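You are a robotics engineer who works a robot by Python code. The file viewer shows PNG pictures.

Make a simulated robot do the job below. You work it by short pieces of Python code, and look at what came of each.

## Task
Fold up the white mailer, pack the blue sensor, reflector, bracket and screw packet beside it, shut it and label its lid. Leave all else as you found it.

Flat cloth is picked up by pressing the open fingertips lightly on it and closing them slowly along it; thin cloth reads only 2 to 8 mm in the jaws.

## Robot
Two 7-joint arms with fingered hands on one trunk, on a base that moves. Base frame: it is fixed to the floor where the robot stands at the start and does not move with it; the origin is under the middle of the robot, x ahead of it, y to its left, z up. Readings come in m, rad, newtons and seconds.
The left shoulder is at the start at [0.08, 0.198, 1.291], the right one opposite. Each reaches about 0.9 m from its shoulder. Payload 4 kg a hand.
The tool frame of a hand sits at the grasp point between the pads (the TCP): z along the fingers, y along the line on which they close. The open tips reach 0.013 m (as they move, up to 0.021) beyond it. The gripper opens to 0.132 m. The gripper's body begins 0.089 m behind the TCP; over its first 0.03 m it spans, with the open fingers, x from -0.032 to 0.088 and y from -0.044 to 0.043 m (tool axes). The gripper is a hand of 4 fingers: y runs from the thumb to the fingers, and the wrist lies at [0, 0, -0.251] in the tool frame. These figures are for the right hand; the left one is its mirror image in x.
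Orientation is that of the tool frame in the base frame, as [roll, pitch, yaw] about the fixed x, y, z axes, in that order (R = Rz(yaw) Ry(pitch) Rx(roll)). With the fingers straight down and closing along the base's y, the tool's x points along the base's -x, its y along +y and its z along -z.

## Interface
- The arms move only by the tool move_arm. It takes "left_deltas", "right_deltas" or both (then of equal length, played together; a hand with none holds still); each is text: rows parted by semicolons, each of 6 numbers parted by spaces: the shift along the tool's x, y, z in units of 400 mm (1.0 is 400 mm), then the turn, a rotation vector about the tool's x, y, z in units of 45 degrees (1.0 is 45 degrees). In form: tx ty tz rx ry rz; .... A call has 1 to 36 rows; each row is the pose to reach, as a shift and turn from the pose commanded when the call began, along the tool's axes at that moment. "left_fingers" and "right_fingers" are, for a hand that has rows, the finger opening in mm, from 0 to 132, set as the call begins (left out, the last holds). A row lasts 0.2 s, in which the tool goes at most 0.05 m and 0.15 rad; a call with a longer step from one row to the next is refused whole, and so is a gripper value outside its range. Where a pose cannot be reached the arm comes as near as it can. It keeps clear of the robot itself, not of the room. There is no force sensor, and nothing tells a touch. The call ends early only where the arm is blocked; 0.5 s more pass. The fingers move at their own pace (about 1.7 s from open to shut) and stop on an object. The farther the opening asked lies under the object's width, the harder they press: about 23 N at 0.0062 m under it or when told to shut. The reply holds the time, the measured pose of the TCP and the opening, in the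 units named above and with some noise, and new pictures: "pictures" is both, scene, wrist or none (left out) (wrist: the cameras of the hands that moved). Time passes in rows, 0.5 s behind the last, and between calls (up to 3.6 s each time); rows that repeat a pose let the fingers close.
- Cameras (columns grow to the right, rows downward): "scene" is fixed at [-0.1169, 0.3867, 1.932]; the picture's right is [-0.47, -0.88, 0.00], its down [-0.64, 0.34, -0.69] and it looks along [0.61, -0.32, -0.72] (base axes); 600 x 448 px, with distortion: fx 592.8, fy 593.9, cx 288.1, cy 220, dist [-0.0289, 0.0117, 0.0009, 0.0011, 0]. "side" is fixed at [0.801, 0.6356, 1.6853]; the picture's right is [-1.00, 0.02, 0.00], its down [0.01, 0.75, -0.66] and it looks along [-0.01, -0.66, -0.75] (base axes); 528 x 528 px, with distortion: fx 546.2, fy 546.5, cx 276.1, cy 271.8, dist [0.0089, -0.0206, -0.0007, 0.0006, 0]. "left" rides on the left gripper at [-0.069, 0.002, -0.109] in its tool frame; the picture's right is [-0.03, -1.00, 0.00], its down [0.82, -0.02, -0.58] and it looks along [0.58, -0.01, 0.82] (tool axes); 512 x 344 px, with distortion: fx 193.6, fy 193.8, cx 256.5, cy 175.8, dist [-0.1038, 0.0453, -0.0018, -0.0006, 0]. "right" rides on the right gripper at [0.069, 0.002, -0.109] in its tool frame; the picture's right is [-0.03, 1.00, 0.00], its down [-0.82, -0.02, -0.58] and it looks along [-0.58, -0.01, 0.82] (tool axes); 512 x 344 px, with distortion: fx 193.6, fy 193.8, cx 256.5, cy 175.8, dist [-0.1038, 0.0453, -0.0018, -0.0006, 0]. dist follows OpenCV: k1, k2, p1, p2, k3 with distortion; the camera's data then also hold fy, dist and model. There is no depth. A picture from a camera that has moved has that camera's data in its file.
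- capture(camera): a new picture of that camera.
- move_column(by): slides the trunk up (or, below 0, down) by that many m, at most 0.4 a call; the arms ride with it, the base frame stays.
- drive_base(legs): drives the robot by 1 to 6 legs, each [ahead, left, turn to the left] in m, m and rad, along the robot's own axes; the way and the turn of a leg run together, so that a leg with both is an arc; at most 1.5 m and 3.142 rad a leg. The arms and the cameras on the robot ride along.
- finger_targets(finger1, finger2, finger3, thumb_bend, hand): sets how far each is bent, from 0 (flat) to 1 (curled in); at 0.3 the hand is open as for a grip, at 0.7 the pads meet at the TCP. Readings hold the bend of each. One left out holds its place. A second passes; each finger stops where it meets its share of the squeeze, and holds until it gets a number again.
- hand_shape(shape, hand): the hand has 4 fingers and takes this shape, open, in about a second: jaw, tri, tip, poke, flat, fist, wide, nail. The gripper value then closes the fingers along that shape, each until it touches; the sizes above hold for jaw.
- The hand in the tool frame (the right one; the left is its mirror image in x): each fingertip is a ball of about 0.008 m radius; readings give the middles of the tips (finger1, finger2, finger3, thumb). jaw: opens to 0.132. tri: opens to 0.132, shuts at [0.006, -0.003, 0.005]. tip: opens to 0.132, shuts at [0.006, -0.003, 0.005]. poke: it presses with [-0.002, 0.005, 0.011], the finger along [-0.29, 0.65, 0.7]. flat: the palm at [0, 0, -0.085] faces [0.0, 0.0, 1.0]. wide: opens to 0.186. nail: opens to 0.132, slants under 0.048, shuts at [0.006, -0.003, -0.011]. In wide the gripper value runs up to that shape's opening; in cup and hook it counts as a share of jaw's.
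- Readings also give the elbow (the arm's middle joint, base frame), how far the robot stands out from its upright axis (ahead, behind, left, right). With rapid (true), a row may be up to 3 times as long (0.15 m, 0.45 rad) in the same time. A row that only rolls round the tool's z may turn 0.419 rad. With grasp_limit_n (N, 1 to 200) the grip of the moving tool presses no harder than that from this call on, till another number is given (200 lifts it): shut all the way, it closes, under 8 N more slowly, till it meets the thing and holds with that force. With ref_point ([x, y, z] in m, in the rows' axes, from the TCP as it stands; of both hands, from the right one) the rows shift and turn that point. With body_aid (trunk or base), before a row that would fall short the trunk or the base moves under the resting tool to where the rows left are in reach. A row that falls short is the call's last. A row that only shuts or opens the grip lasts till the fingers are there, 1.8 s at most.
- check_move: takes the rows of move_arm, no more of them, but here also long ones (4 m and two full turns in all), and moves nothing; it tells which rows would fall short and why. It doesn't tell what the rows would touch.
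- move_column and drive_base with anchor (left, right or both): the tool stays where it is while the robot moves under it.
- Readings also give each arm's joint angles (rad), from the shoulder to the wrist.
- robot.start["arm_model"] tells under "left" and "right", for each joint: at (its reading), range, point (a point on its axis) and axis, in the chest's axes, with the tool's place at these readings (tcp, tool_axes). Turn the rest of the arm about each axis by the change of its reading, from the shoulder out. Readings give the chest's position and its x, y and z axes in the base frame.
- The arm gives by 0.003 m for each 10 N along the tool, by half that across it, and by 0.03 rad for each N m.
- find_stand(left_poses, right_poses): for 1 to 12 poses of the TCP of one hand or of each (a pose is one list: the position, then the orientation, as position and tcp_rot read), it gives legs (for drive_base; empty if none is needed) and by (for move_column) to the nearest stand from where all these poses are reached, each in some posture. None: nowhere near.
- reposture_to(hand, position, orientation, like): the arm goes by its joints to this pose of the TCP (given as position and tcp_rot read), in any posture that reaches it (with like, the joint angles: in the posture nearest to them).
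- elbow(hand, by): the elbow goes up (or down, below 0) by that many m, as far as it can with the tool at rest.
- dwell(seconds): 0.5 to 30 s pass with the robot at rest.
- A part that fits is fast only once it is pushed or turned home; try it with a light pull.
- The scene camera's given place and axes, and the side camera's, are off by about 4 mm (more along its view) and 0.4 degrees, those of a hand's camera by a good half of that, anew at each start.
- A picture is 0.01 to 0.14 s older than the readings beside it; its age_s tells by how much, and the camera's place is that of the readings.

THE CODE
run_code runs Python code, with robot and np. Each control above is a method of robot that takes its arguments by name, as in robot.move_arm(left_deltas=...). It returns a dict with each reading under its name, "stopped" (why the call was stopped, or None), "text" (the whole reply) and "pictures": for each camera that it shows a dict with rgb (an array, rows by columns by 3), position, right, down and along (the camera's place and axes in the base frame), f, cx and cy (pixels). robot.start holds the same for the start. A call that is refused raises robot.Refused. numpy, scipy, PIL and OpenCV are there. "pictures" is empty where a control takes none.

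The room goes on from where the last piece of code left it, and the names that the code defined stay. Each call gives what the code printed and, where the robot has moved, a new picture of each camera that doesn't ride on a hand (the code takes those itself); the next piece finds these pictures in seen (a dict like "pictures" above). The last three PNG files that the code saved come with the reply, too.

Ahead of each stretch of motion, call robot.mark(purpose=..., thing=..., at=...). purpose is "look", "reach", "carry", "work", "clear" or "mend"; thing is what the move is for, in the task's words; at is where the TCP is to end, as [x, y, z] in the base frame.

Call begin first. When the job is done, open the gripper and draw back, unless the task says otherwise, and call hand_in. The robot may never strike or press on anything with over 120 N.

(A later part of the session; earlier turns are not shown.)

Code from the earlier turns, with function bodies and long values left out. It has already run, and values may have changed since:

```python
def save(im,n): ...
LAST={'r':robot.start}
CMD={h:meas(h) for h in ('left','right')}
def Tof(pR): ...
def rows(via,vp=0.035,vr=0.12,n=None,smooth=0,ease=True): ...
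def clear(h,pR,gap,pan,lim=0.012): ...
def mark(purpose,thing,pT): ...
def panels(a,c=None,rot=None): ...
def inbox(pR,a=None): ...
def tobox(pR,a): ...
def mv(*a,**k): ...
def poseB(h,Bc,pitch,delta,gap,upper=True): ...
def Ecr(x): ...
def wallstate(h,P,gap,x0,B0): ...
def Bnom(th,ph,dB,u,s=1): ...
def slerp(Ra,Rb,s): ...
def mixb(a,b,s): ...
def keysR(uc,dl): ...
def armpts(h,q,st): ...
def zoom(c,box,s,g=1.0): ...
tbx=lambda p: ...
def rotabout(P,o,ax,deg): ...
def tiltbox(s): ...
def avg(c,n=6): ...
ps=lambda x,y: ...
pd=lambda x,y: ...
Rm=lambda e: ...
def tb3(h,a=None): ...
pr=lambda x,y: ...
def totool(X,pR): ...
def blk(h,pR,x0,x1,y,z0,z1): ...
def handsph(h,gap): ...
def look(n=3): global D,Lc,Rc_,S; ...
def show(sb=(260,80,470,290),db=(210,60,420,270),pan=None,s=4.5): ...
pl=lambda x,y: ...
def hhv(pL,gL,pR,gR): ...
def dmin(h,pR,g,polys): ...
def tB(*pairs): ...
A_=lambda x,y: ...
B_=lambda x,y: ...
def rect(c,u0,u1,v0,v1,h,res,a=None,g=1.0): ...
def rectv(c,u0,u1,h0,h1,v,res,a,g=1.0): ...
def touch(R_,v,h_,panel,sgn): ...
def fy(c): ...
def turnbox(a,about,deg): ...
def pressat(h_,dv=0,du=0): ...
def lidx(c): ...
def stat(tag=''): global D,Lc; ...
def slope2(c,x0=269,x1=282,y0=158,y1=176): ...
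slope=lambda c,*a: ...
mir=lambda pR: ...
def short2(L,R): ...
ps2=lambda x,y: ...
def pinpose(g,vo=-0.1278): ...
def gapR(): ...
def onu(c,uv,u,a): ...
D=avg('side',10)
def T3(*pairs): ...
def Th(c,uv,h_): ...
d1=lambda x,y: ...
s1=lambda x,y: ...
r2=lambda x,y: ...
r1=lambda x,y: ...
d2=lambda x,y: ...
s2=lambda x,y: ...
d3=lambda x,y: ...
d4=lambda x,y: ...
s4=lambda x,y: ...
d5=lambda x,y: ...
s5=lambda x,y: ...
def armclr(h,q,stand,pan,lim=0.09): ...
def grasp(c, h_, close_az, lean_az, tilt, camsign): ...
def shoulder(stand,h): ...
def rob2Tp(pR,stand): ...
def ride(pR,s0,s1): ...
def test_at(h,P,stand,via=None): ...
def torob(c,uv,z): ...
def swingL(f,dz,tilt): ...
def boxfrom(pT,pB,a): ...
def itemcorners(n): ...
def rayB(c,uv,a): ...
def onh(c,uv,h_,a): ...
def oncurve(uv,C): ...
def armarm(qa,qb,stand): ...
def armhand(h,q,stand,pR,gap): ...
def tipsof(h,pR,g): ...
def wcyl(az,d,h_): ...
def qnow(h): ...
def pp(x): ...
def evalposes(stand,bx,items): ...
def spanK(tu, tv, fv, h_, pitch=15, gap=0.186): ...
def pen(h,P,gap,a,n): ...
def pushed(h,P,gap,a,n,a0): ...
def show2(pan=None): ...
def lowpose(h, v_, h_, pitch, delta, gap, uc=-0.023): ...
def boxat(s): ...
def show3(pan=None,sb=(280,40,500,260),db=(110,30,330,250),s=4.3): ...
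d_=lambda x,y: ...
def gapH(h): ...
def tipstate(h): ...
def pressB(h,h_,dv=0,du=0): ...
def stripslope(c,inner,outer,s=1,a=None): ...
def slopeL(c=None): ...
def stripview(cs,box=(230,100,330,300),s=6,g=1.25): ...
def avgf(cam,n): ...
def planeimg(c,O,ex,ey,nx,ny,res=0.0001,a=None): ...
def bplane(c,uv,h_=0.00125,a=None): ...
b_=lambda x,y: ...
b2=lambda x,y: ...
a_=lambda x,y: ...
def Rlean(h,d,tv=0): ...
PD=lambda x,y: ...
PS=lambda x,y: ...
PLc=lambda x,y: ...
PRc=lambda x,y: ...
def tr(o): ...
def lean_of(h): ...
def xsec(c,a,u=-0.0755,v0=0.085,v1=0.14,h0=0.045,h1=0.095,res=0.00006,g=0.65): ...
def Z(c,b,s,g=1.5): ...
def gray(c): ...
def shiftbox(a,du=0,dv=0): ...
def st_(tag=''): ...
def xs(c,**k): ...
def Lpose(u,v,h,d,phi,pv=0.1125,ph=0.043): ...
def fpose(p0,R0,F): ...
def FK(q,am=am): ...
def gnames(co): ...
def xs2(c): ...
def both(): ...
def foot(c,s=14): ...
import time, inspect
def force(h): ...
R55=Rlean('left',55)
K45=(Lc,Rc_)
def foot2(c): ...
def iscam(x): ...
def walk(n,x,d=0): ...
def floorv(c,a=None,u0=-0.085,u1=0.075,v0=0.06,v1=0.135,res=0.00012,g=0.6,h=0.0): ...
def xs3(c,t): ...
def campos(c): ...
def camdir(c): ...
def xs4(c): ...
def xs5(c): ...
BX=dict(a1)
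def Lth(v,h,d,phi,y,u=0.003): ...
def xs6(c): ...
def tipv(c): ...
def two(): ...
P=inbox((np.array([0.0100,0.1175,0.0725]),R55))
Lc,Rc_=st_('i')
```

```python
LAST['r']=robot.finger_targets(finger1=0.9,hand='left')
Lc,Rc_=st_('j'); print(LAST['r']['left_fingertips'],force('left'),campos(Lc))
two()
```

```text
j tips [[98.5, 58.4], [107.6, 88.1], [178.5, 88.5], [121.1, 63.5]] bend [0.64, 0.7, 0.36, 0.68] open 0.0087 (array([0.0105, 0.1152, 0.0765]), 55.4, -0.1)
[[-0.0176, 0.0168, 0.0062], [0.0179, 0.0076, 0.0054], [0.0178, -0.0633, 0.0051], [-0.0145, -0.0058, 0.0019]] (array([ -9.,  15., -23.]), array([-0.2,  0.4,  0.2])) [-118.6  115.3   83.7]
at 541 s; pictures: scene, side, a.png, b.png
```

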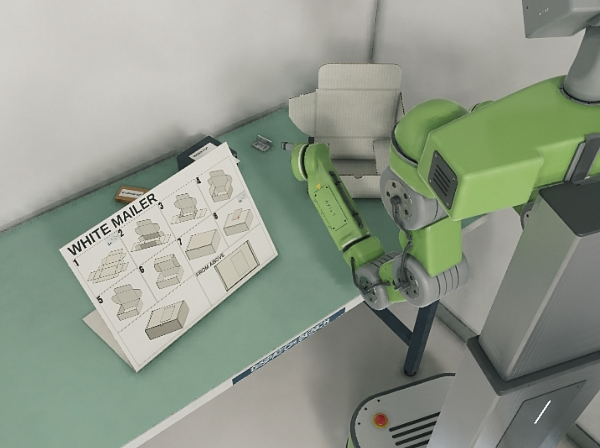

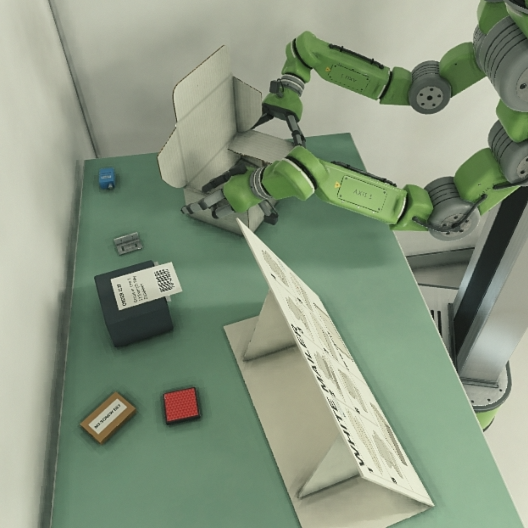

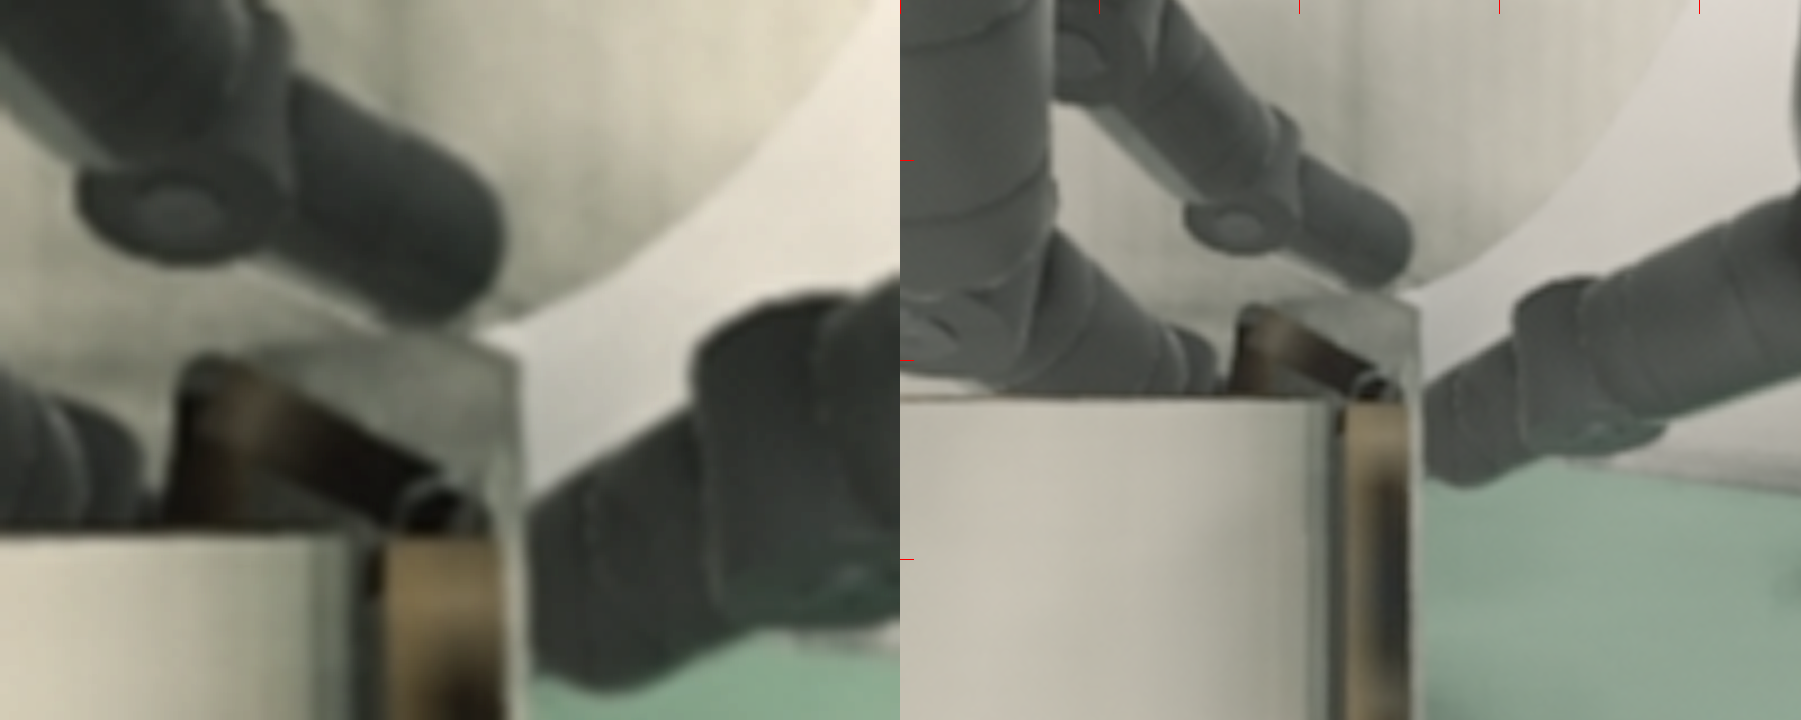

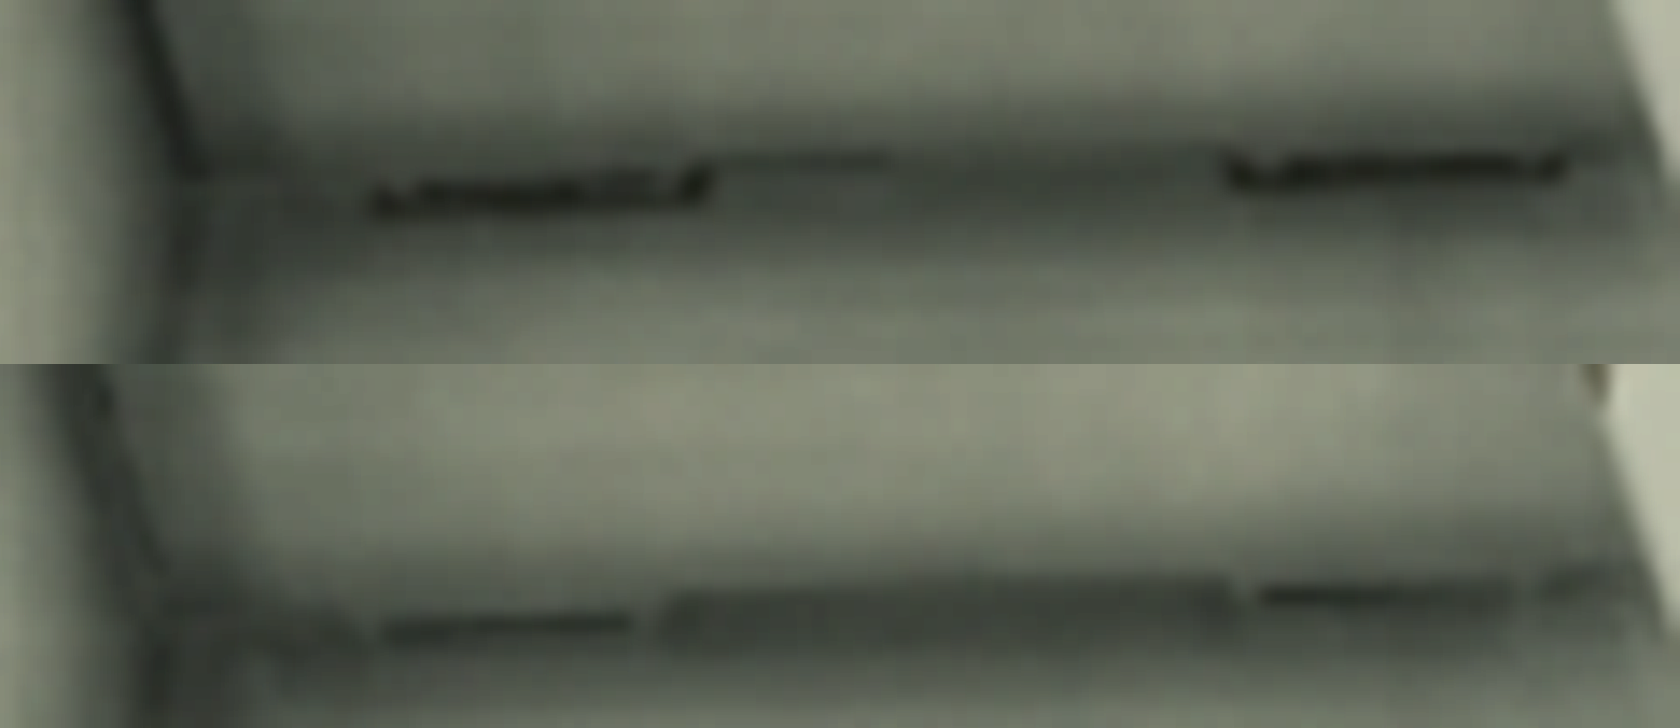

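```python
LAST['r']=robot.finger_targets(finger1=0.9,hand='left')
Lc,Rc_=st_('k'); print(LAST['r']['left_fingertips'],force('left'),campos(Lc))
two()
```

```text
k tips [[99.8, 59.2], [106.9, 89.4], [178.3, 89.6], [121.4, 63.4]] bend [0.66, 0.7, 0.36, 0.68] open 0.0065 (array([0.0105, 0.1151, 0.0777]), 55.4, -0.2)
[[-0.0181, 0.0154, 0.0063], [0.0186, 0.0081, 0.0063], [0.0178, -0.0633, 0.0051], [-0.0161, -0.0062, 0.0018]] (array([-10.,  16., -30.]), array([-0.1,  0.4,  0.3])) [-117.8  114.3   82.9]
at 542 s; pictures: scene, side, a.png, b.png
```

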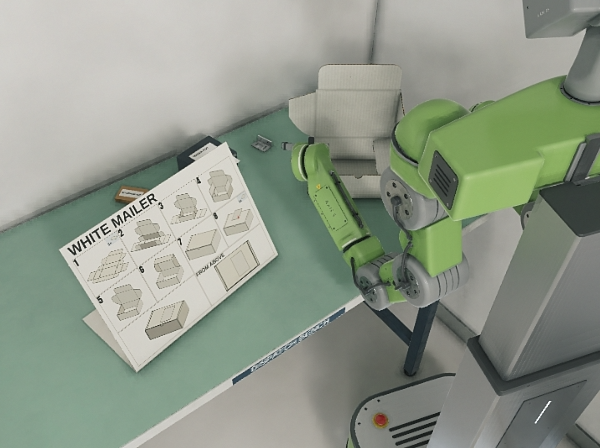

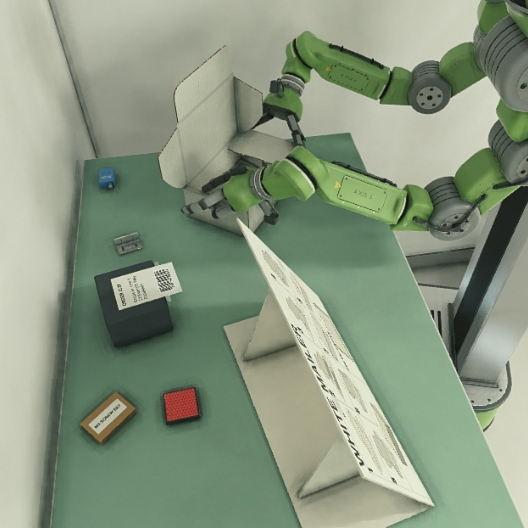

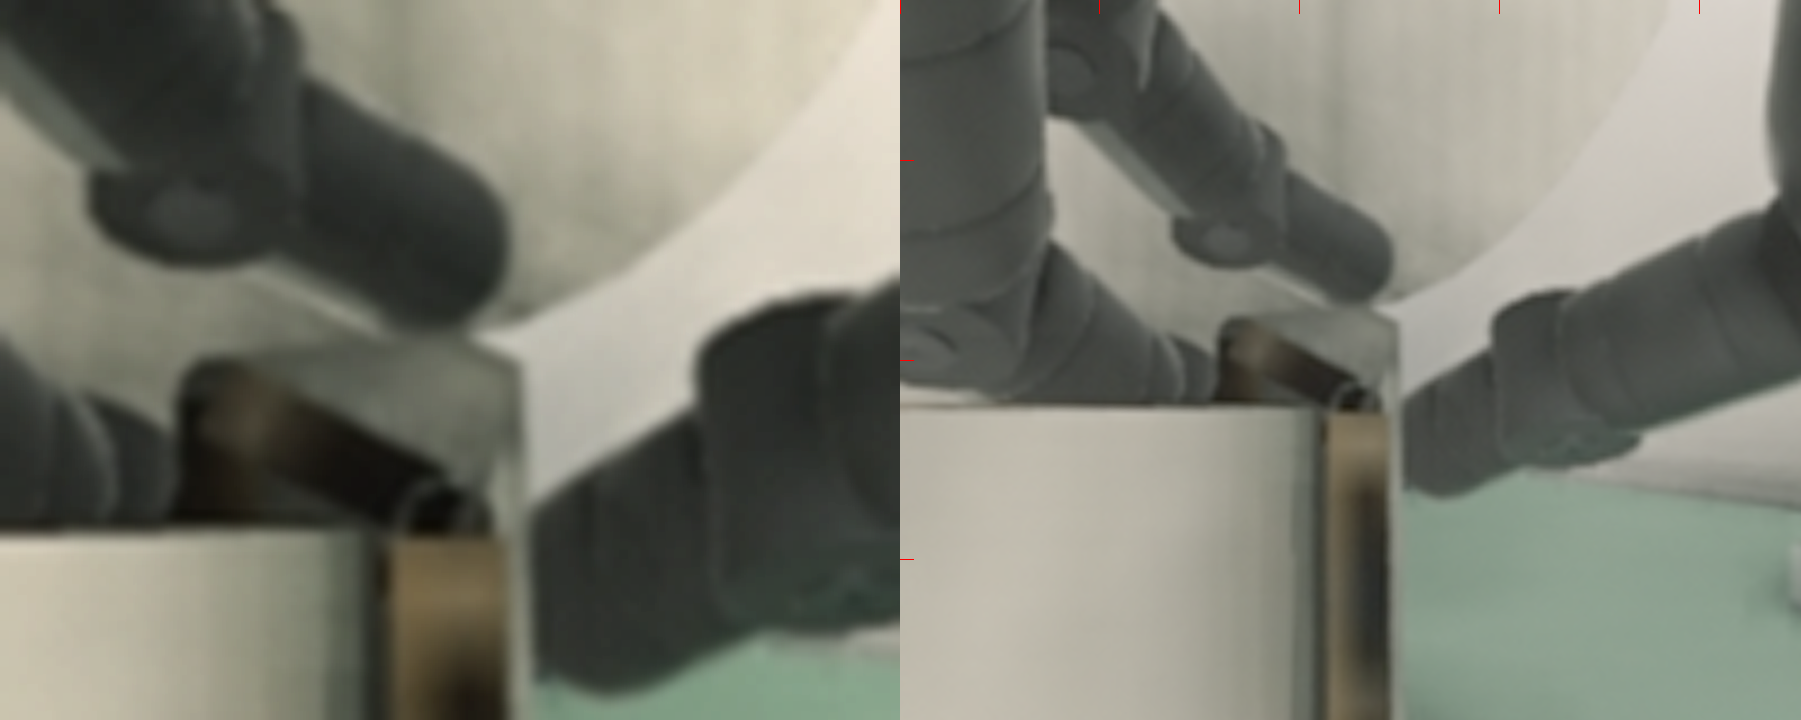

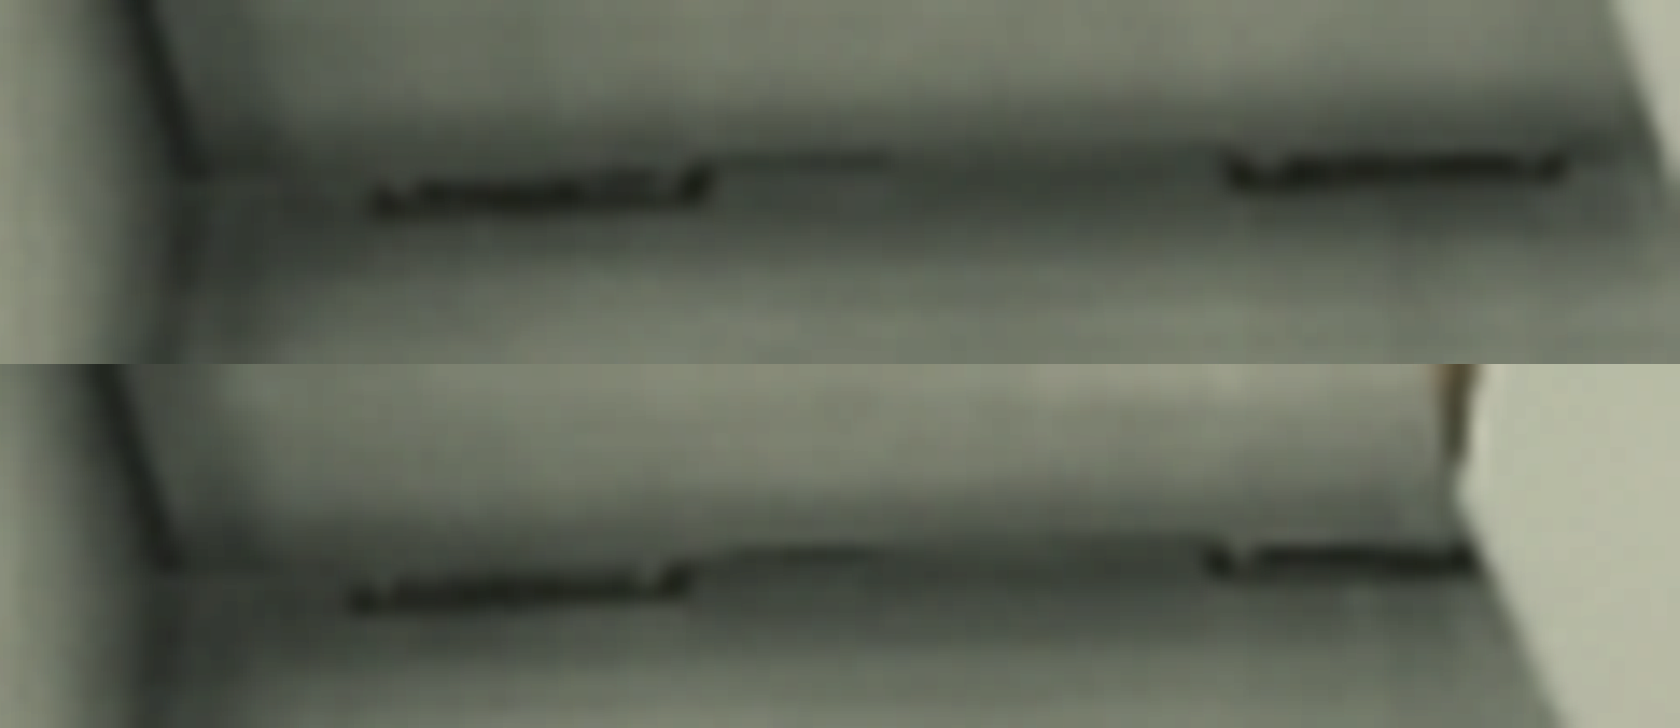

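```python
Kk=(Lc,Rc_)
LAST['r']=robot.finger_targets(finger2=0.699,hand='left')
print(LAST['r']['left_fingertips'])
P=inbox((np.array([0.0105,0.1172,0.0645]),R55))
mv(L=rows([Tof(CMD['left']),P],n=2))
Lc,Rc_=st_('l'); print(LAST['r']['left_fingertips'],force('left'),campos(Lc))
def two():
    save(np.hstack([tipv(Lc),xsec(Lc,BX,u=-0.072,v0=0.09,v1=0.135,h0=0.062,h1=0.098,res=0.00005)[:720]]),'a.png'); save(np.vstack([foot2(Kk[1]),foot2(Rc_)]),'b.png')
two()
```

```text
[[-0.0178, 0.0149, 0.0055], [0.0175, 0.0112, 0.0052], [0.0178, -0.0633, 0.0051], [-0.0158, -0.0053, 0.0007]]
TEXT ["left joints allow a turn about the tool's z of: [1.222, -4.887]"]
rows 2 clock 544.5
left T [0.2693 0.0441 0.0728] err mm [ 0.1 -1.9  8.3] deg [-0.2 -0.4 -0. ] open 0.0056 q [0.218, -0.319, 0.733, 1.602, 0.894, -1.393, -1.726]
l tips [[101.9, 55.0], [104.7, 83.2], [179.1, 84.7], [121.0, 58.0]] bend [0.66, 0.68, 0.36, 0.68] open 0.0056 (array([0.0118, 0.1158, 0.0728]), 55.5, 0.0)
[[-0.0181, 0.014, 0.0051], [0.0168, 0.0111, 0.0061], [0.0178, -0.0633, 0.0051], [-0.0163, -0.0051, 0.0024]] (array([-19.,   9., -48.]), array([-0.1,  0.5,  0. ])) [-118.7  115.2   78.5]
at 545 s; pictures: scene, side, a.png, b.png
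```

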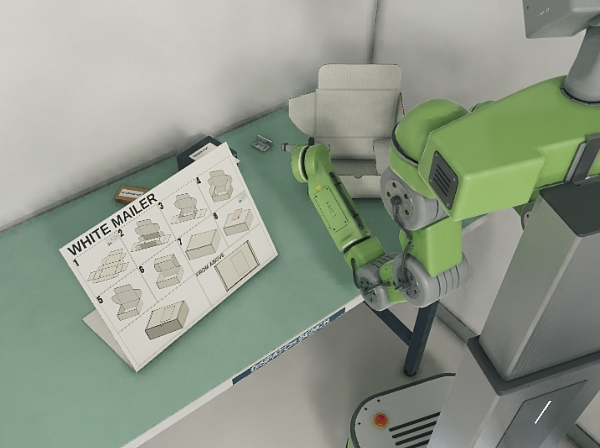

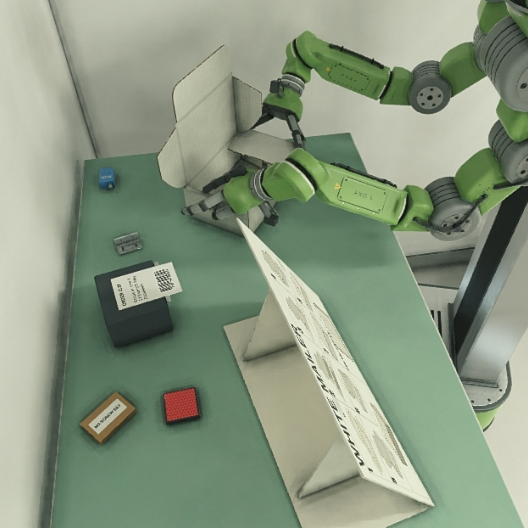

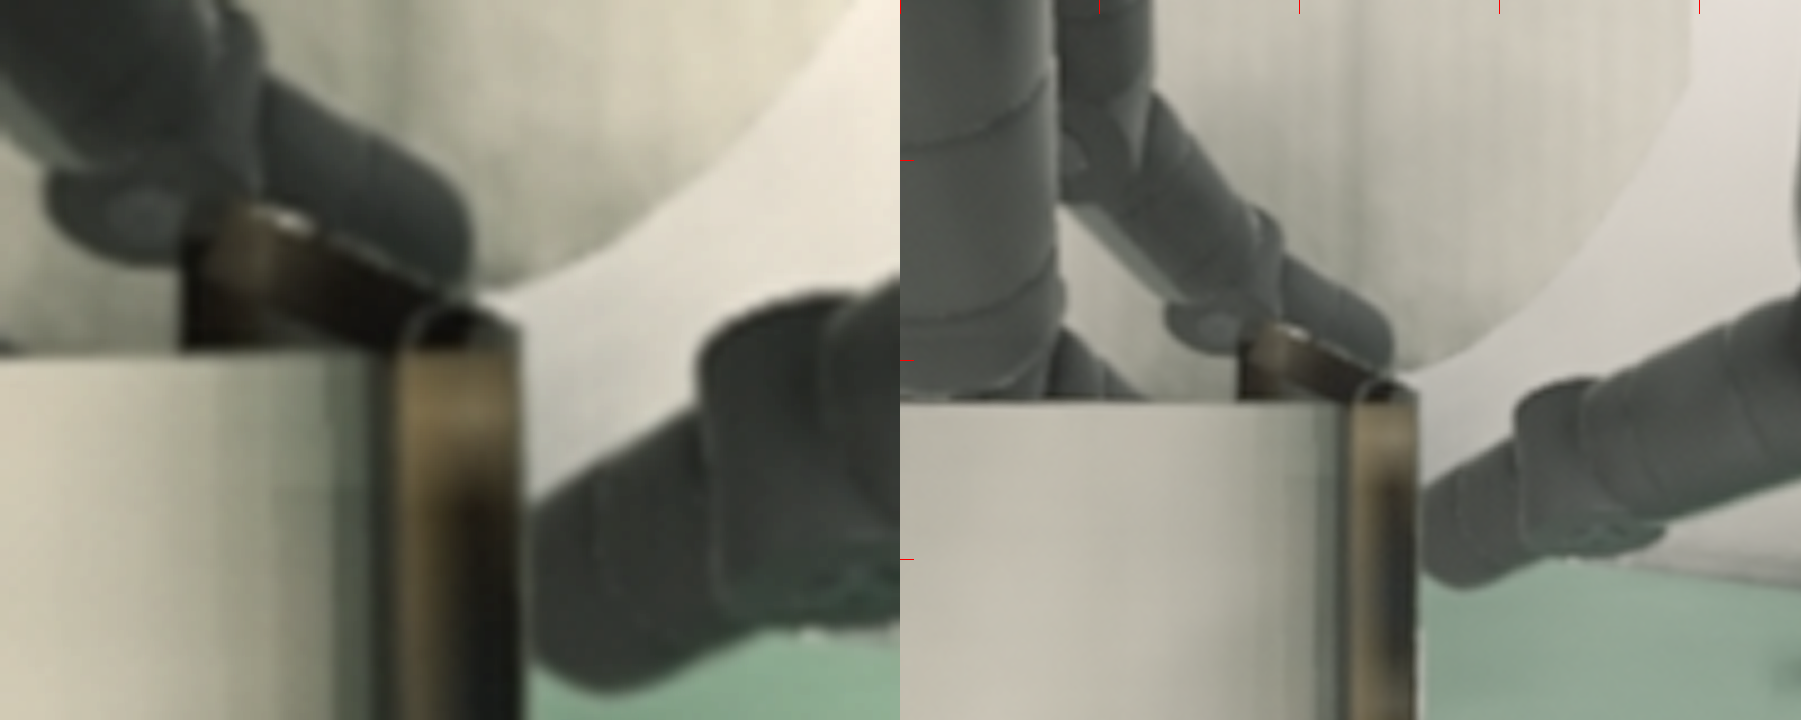

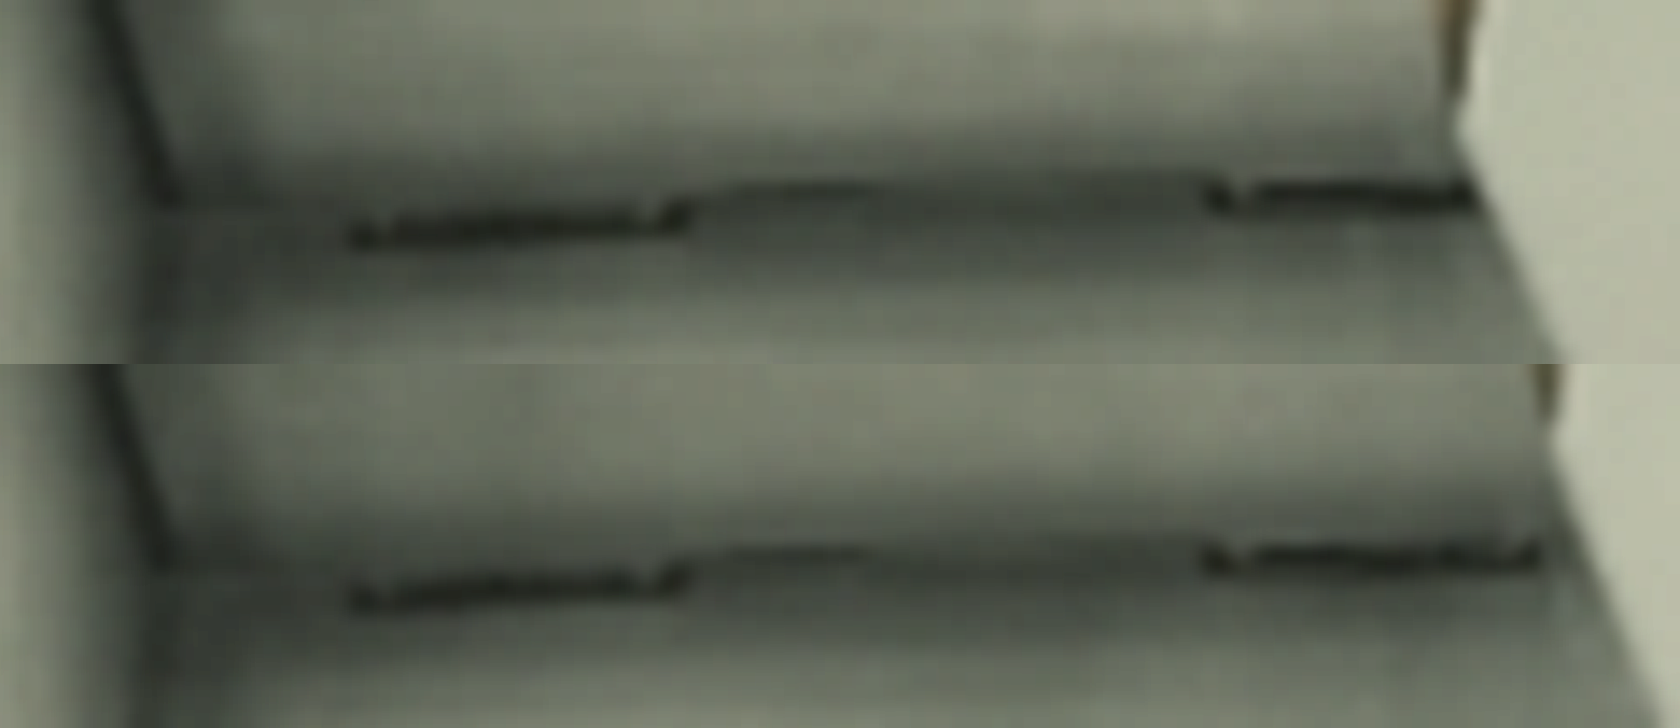

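```python
print(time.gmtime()[3:5])
Kl=(Lc,Rc_)
def Lf1(u,v,h,d):
    R_=Rlean('left',d); p=np.array([u,v,h])-R_@np.array([-0.018,0,0.005]); return (p,R_)
f1=tb3('left')[0]; print(f1)
P=Lf1(f1[0]-0.001,0.1172,0.0575,64)
print(np.round(P[0],4), clear('left',inbox(P),0.006,panels({**BX,'oL':90,'iL':180}),0.008))
mv(L=rows([Tof(CMD['left']),inbox(P)],n=3))
Lc,Rc_=st_('m'); print(LAST['r']['left_fingertips'],force('left'),campos(Lc))
two()
```

```text
(15, 59)
[0.0057 0.1019 0.055 ]
[0.0081 0.1172 0.0759] ['F/fing 5', 'eFL/tip 3', 'eBL/tip -0', 'oL/tip 1', 'iL/tip -5']
TEXT ["left joints allow a turn about the tool's z of: [1.047, -4.538]"]
rows 3 clock 545.7
left T [0.267  0.0469 0.0766] err mm [-0.2 -0.6  0.7] deg [ 0.2 -0.1 -0. ] open 0.0062 q [0.255, -0.365, 0.656, 1.662, 0.965, -1.194, -1.911]
m tips [[102.7, 58.0], [106.7, 90.2], [179.8, 90.6], [121.8, 60.9]] bend [0.66, 0.69, 0.36, 0.68] open 0.0062 (array([0.0083, 0.1166, 0.0766]), 64.0, 0.1)
[[-0.0181, 0.014, 0.0051], [0.018, 0.0098, 0.0057], [0.0178, -0.0633, 0.0051], [-0.0163, -0.0051, 0.0024]] (array([-2.,  4., -5.]), array([-0.2,  0. ,  0. ])) [-120.7  114.9   62.8]
at 546 s; pictures: scene, side, a.png, b.png
```

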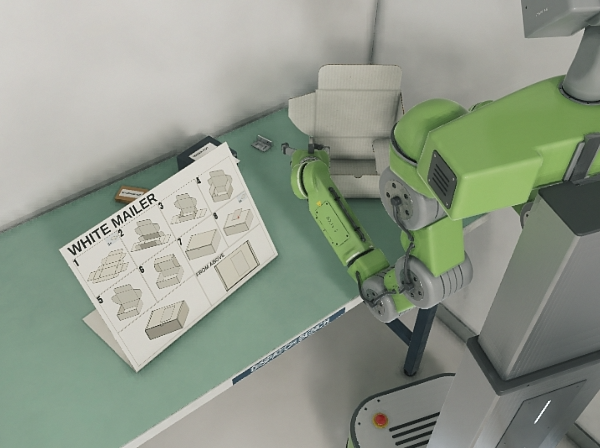

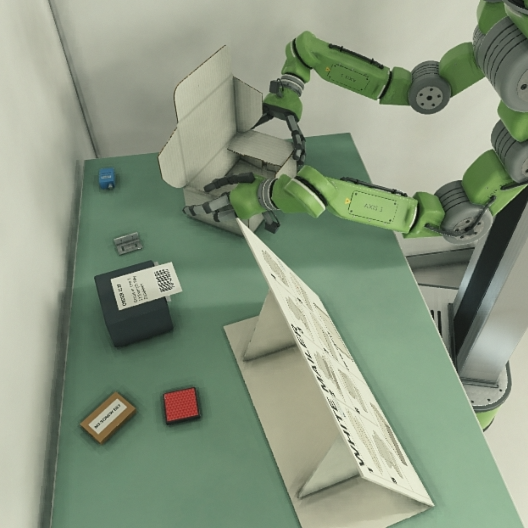

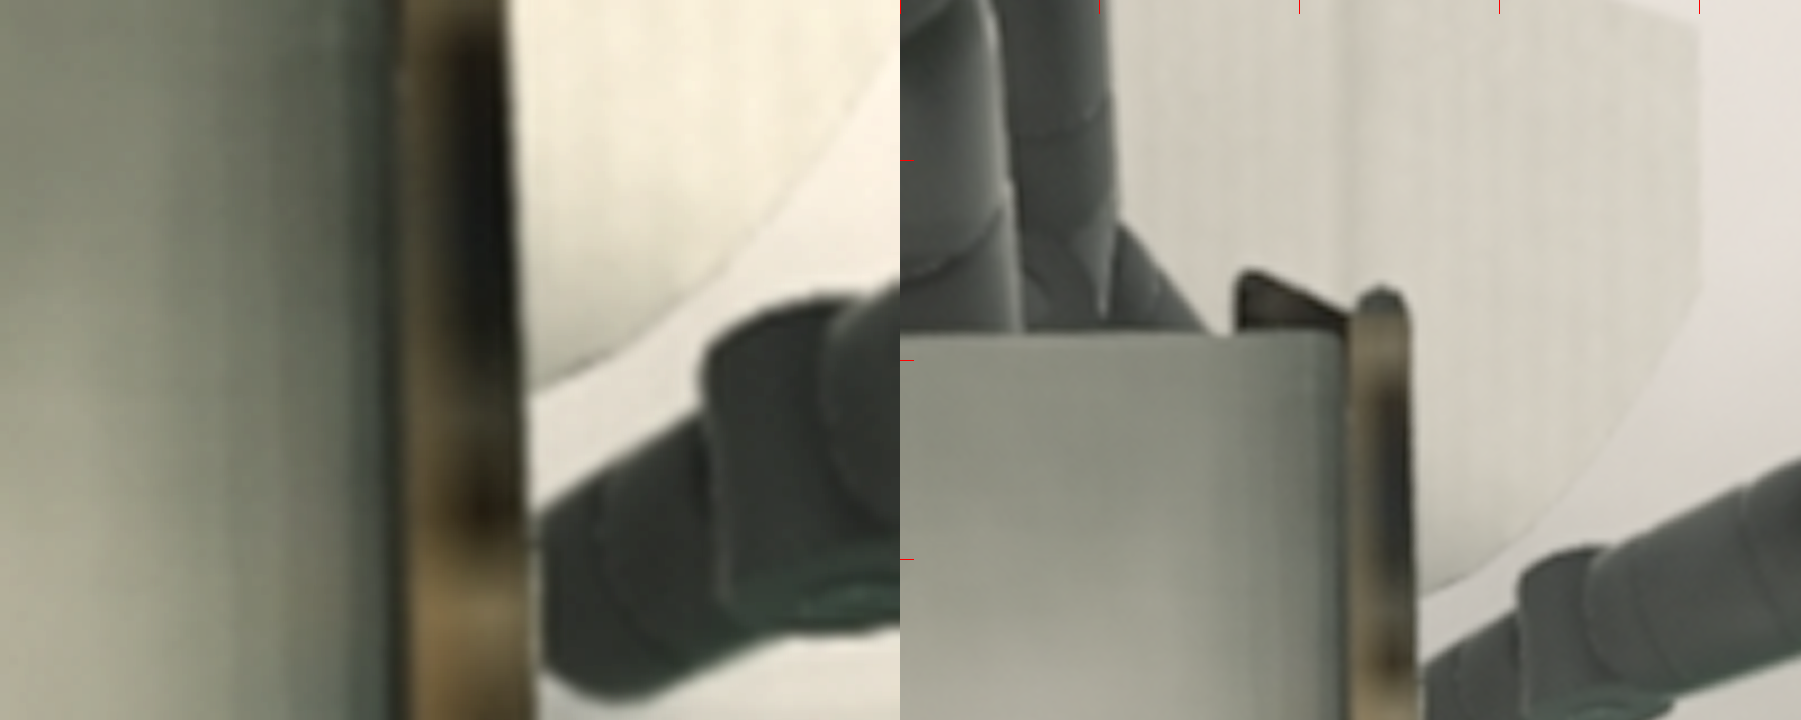

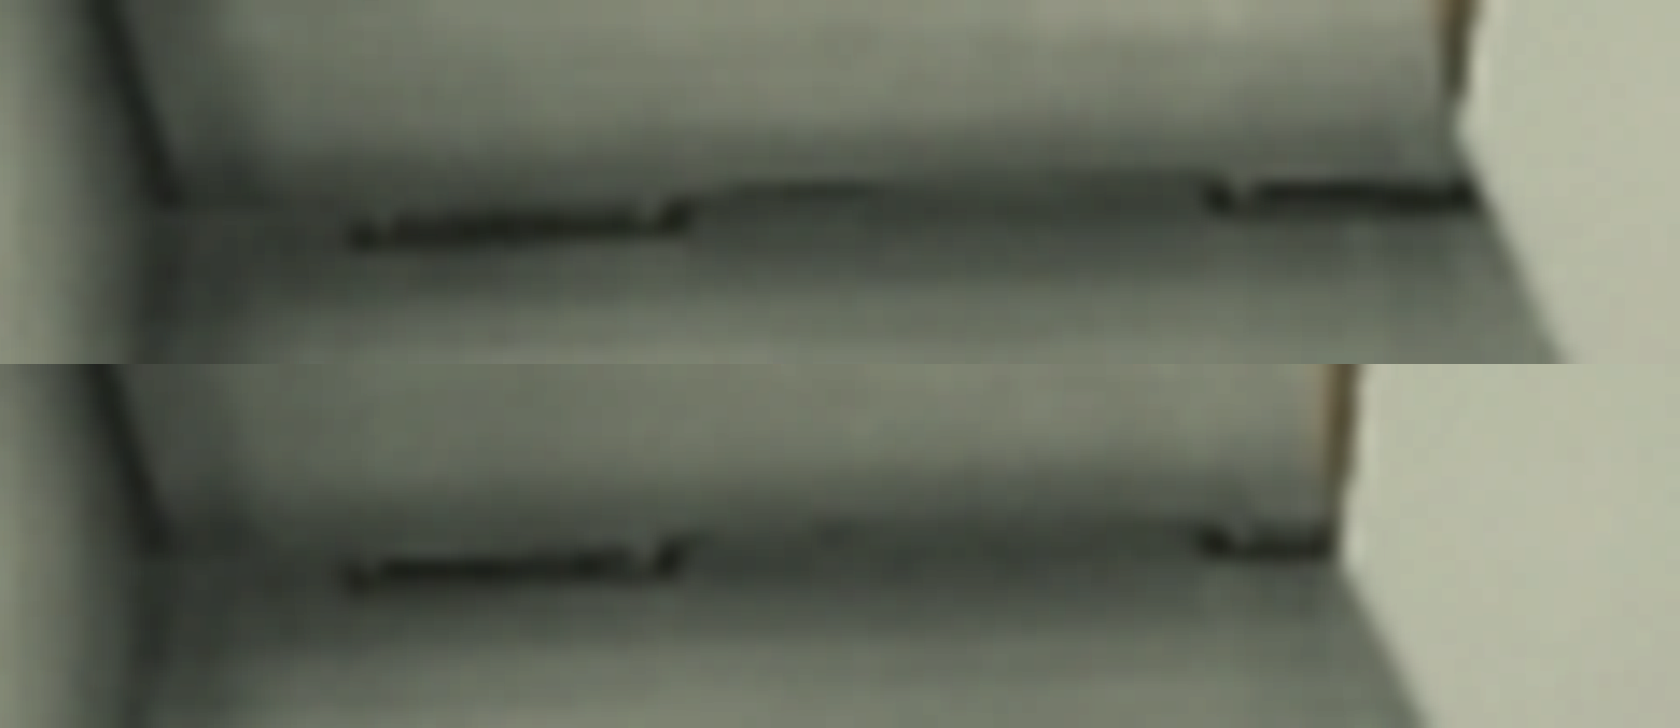

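```python
LAST['r']=robot.finger_targets(finger2=0.712,hand='left')
Lc,Rc_=st_('n'); print(LAST['r']['left_fingertips'],force('left'),campos(Lc))
save(np.hstack([zoom(Lc,(130,100,400,300),3.5,1.3),zoom(D,(170,160,260,260),7,1.2)]),'a.png')
```

```text
n tips [[102.3, 58.3], [110.1, 91.6], [179.5, 90.9], [121.4, 61.2]] bend [0.66, 0.71, 0.36, 0.68] open 0.0062 (array([0.008 , 0.1162, 0.0769]), 64.0, 0.1)
[[-0.0181, 0.014, 0.0051], [0.0185, 0.0061, 0.0044], [0.0178, -0.0633, 0.0051], [-0.0163, -0.0051, 0.0024]] (array([-1.,  6., -6.]), array([-0.2,  0. ,  0. ])) [-120.9  114.5   63.1]
at 547 s; pictures: scene, side, a.png
```

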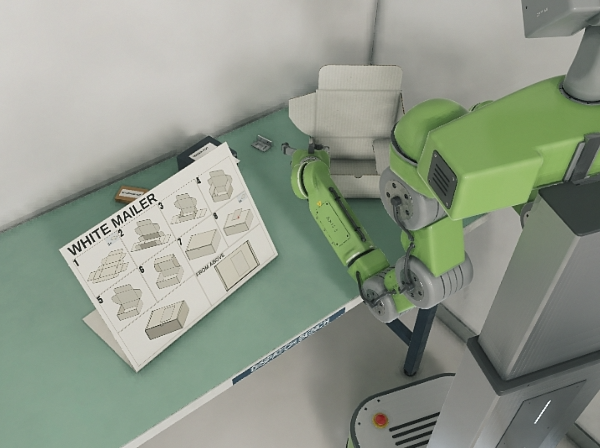

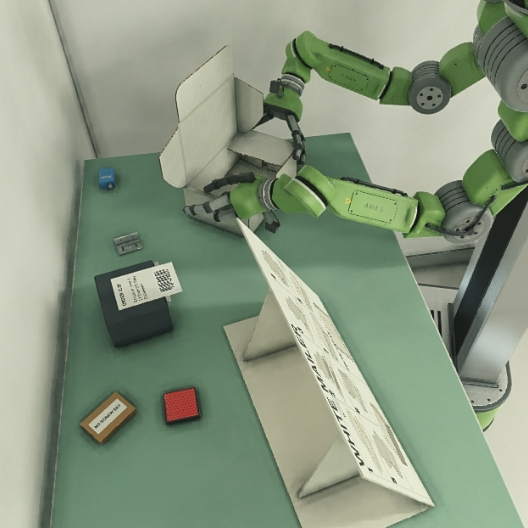

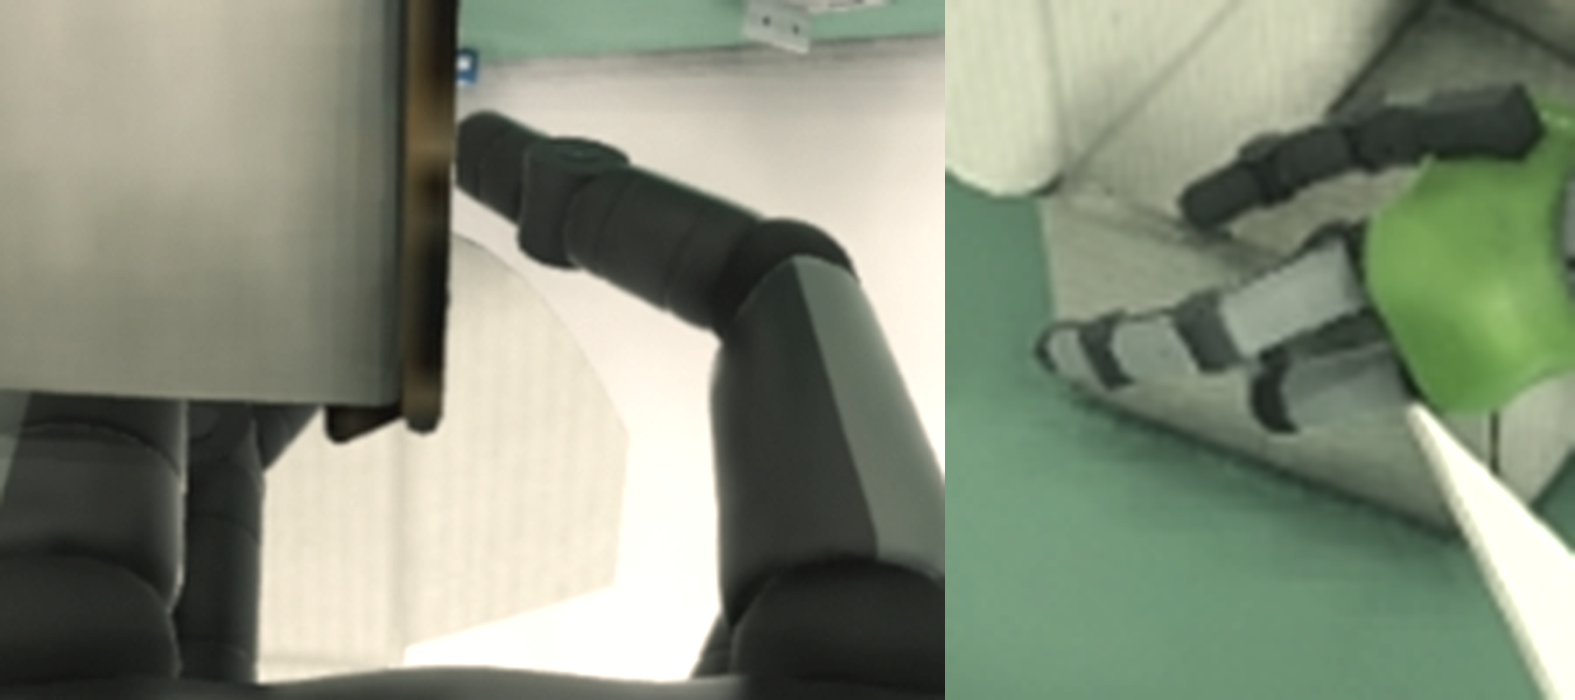

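```python
mark('work','white mailer: left inner wall pressed into its slots',inbox((np.array([0.011,0.117,0.071]),R55))[0])
P1=inbox((np.array([0.0105,0.1172,0.0735]),R55)); P=inbox((np.array([0.0115,0.1168,0.0610]),R55))
mv(L=rows([Tof(CMD['left']),P1],n=2)+rows([P1,P],n=2))
Lc,Rc_=st_('o'); print(LAST['r']['left_fingertips'],force('left'),campos(Lc))
two()
```

```text
TEXT ["left joints allow a turn about the tool's z of: [1.222, -4.887]"]
rows 4 clock 548.3
left T [0.2686 0.0444 0.0748] err mm [-1.  -0.6 13.8] deg [-0.9 -1.3 -0.2] open 0.0064 q [0.222, -0.321, 0.724, 1.606, 0.899, -1.367, -1.749]
o tips [[101.8, 56.8], [111.2, 88.0], [178.9, 87.0], [122.6, 60.5]] bend [0.66, 0.72, 0.36, 0.68] open 0.0064 (array([0.0111, 0.1157, 0.0748]), 56.6, -0.1)
[[-0.0181, 0.014, 0.0051], [0.0184, 0.0044, 0.0038], [0.0178, -0.0633, 0.0051], [-0.0158, -0.0069, 0.0021]] (array([-19.,   8., -77.]), array([-0.2,  1.6,  0.2])) [-118.7  114.4   77.8]
at 548 s; pictures: scene, side, a.png, b.png
```

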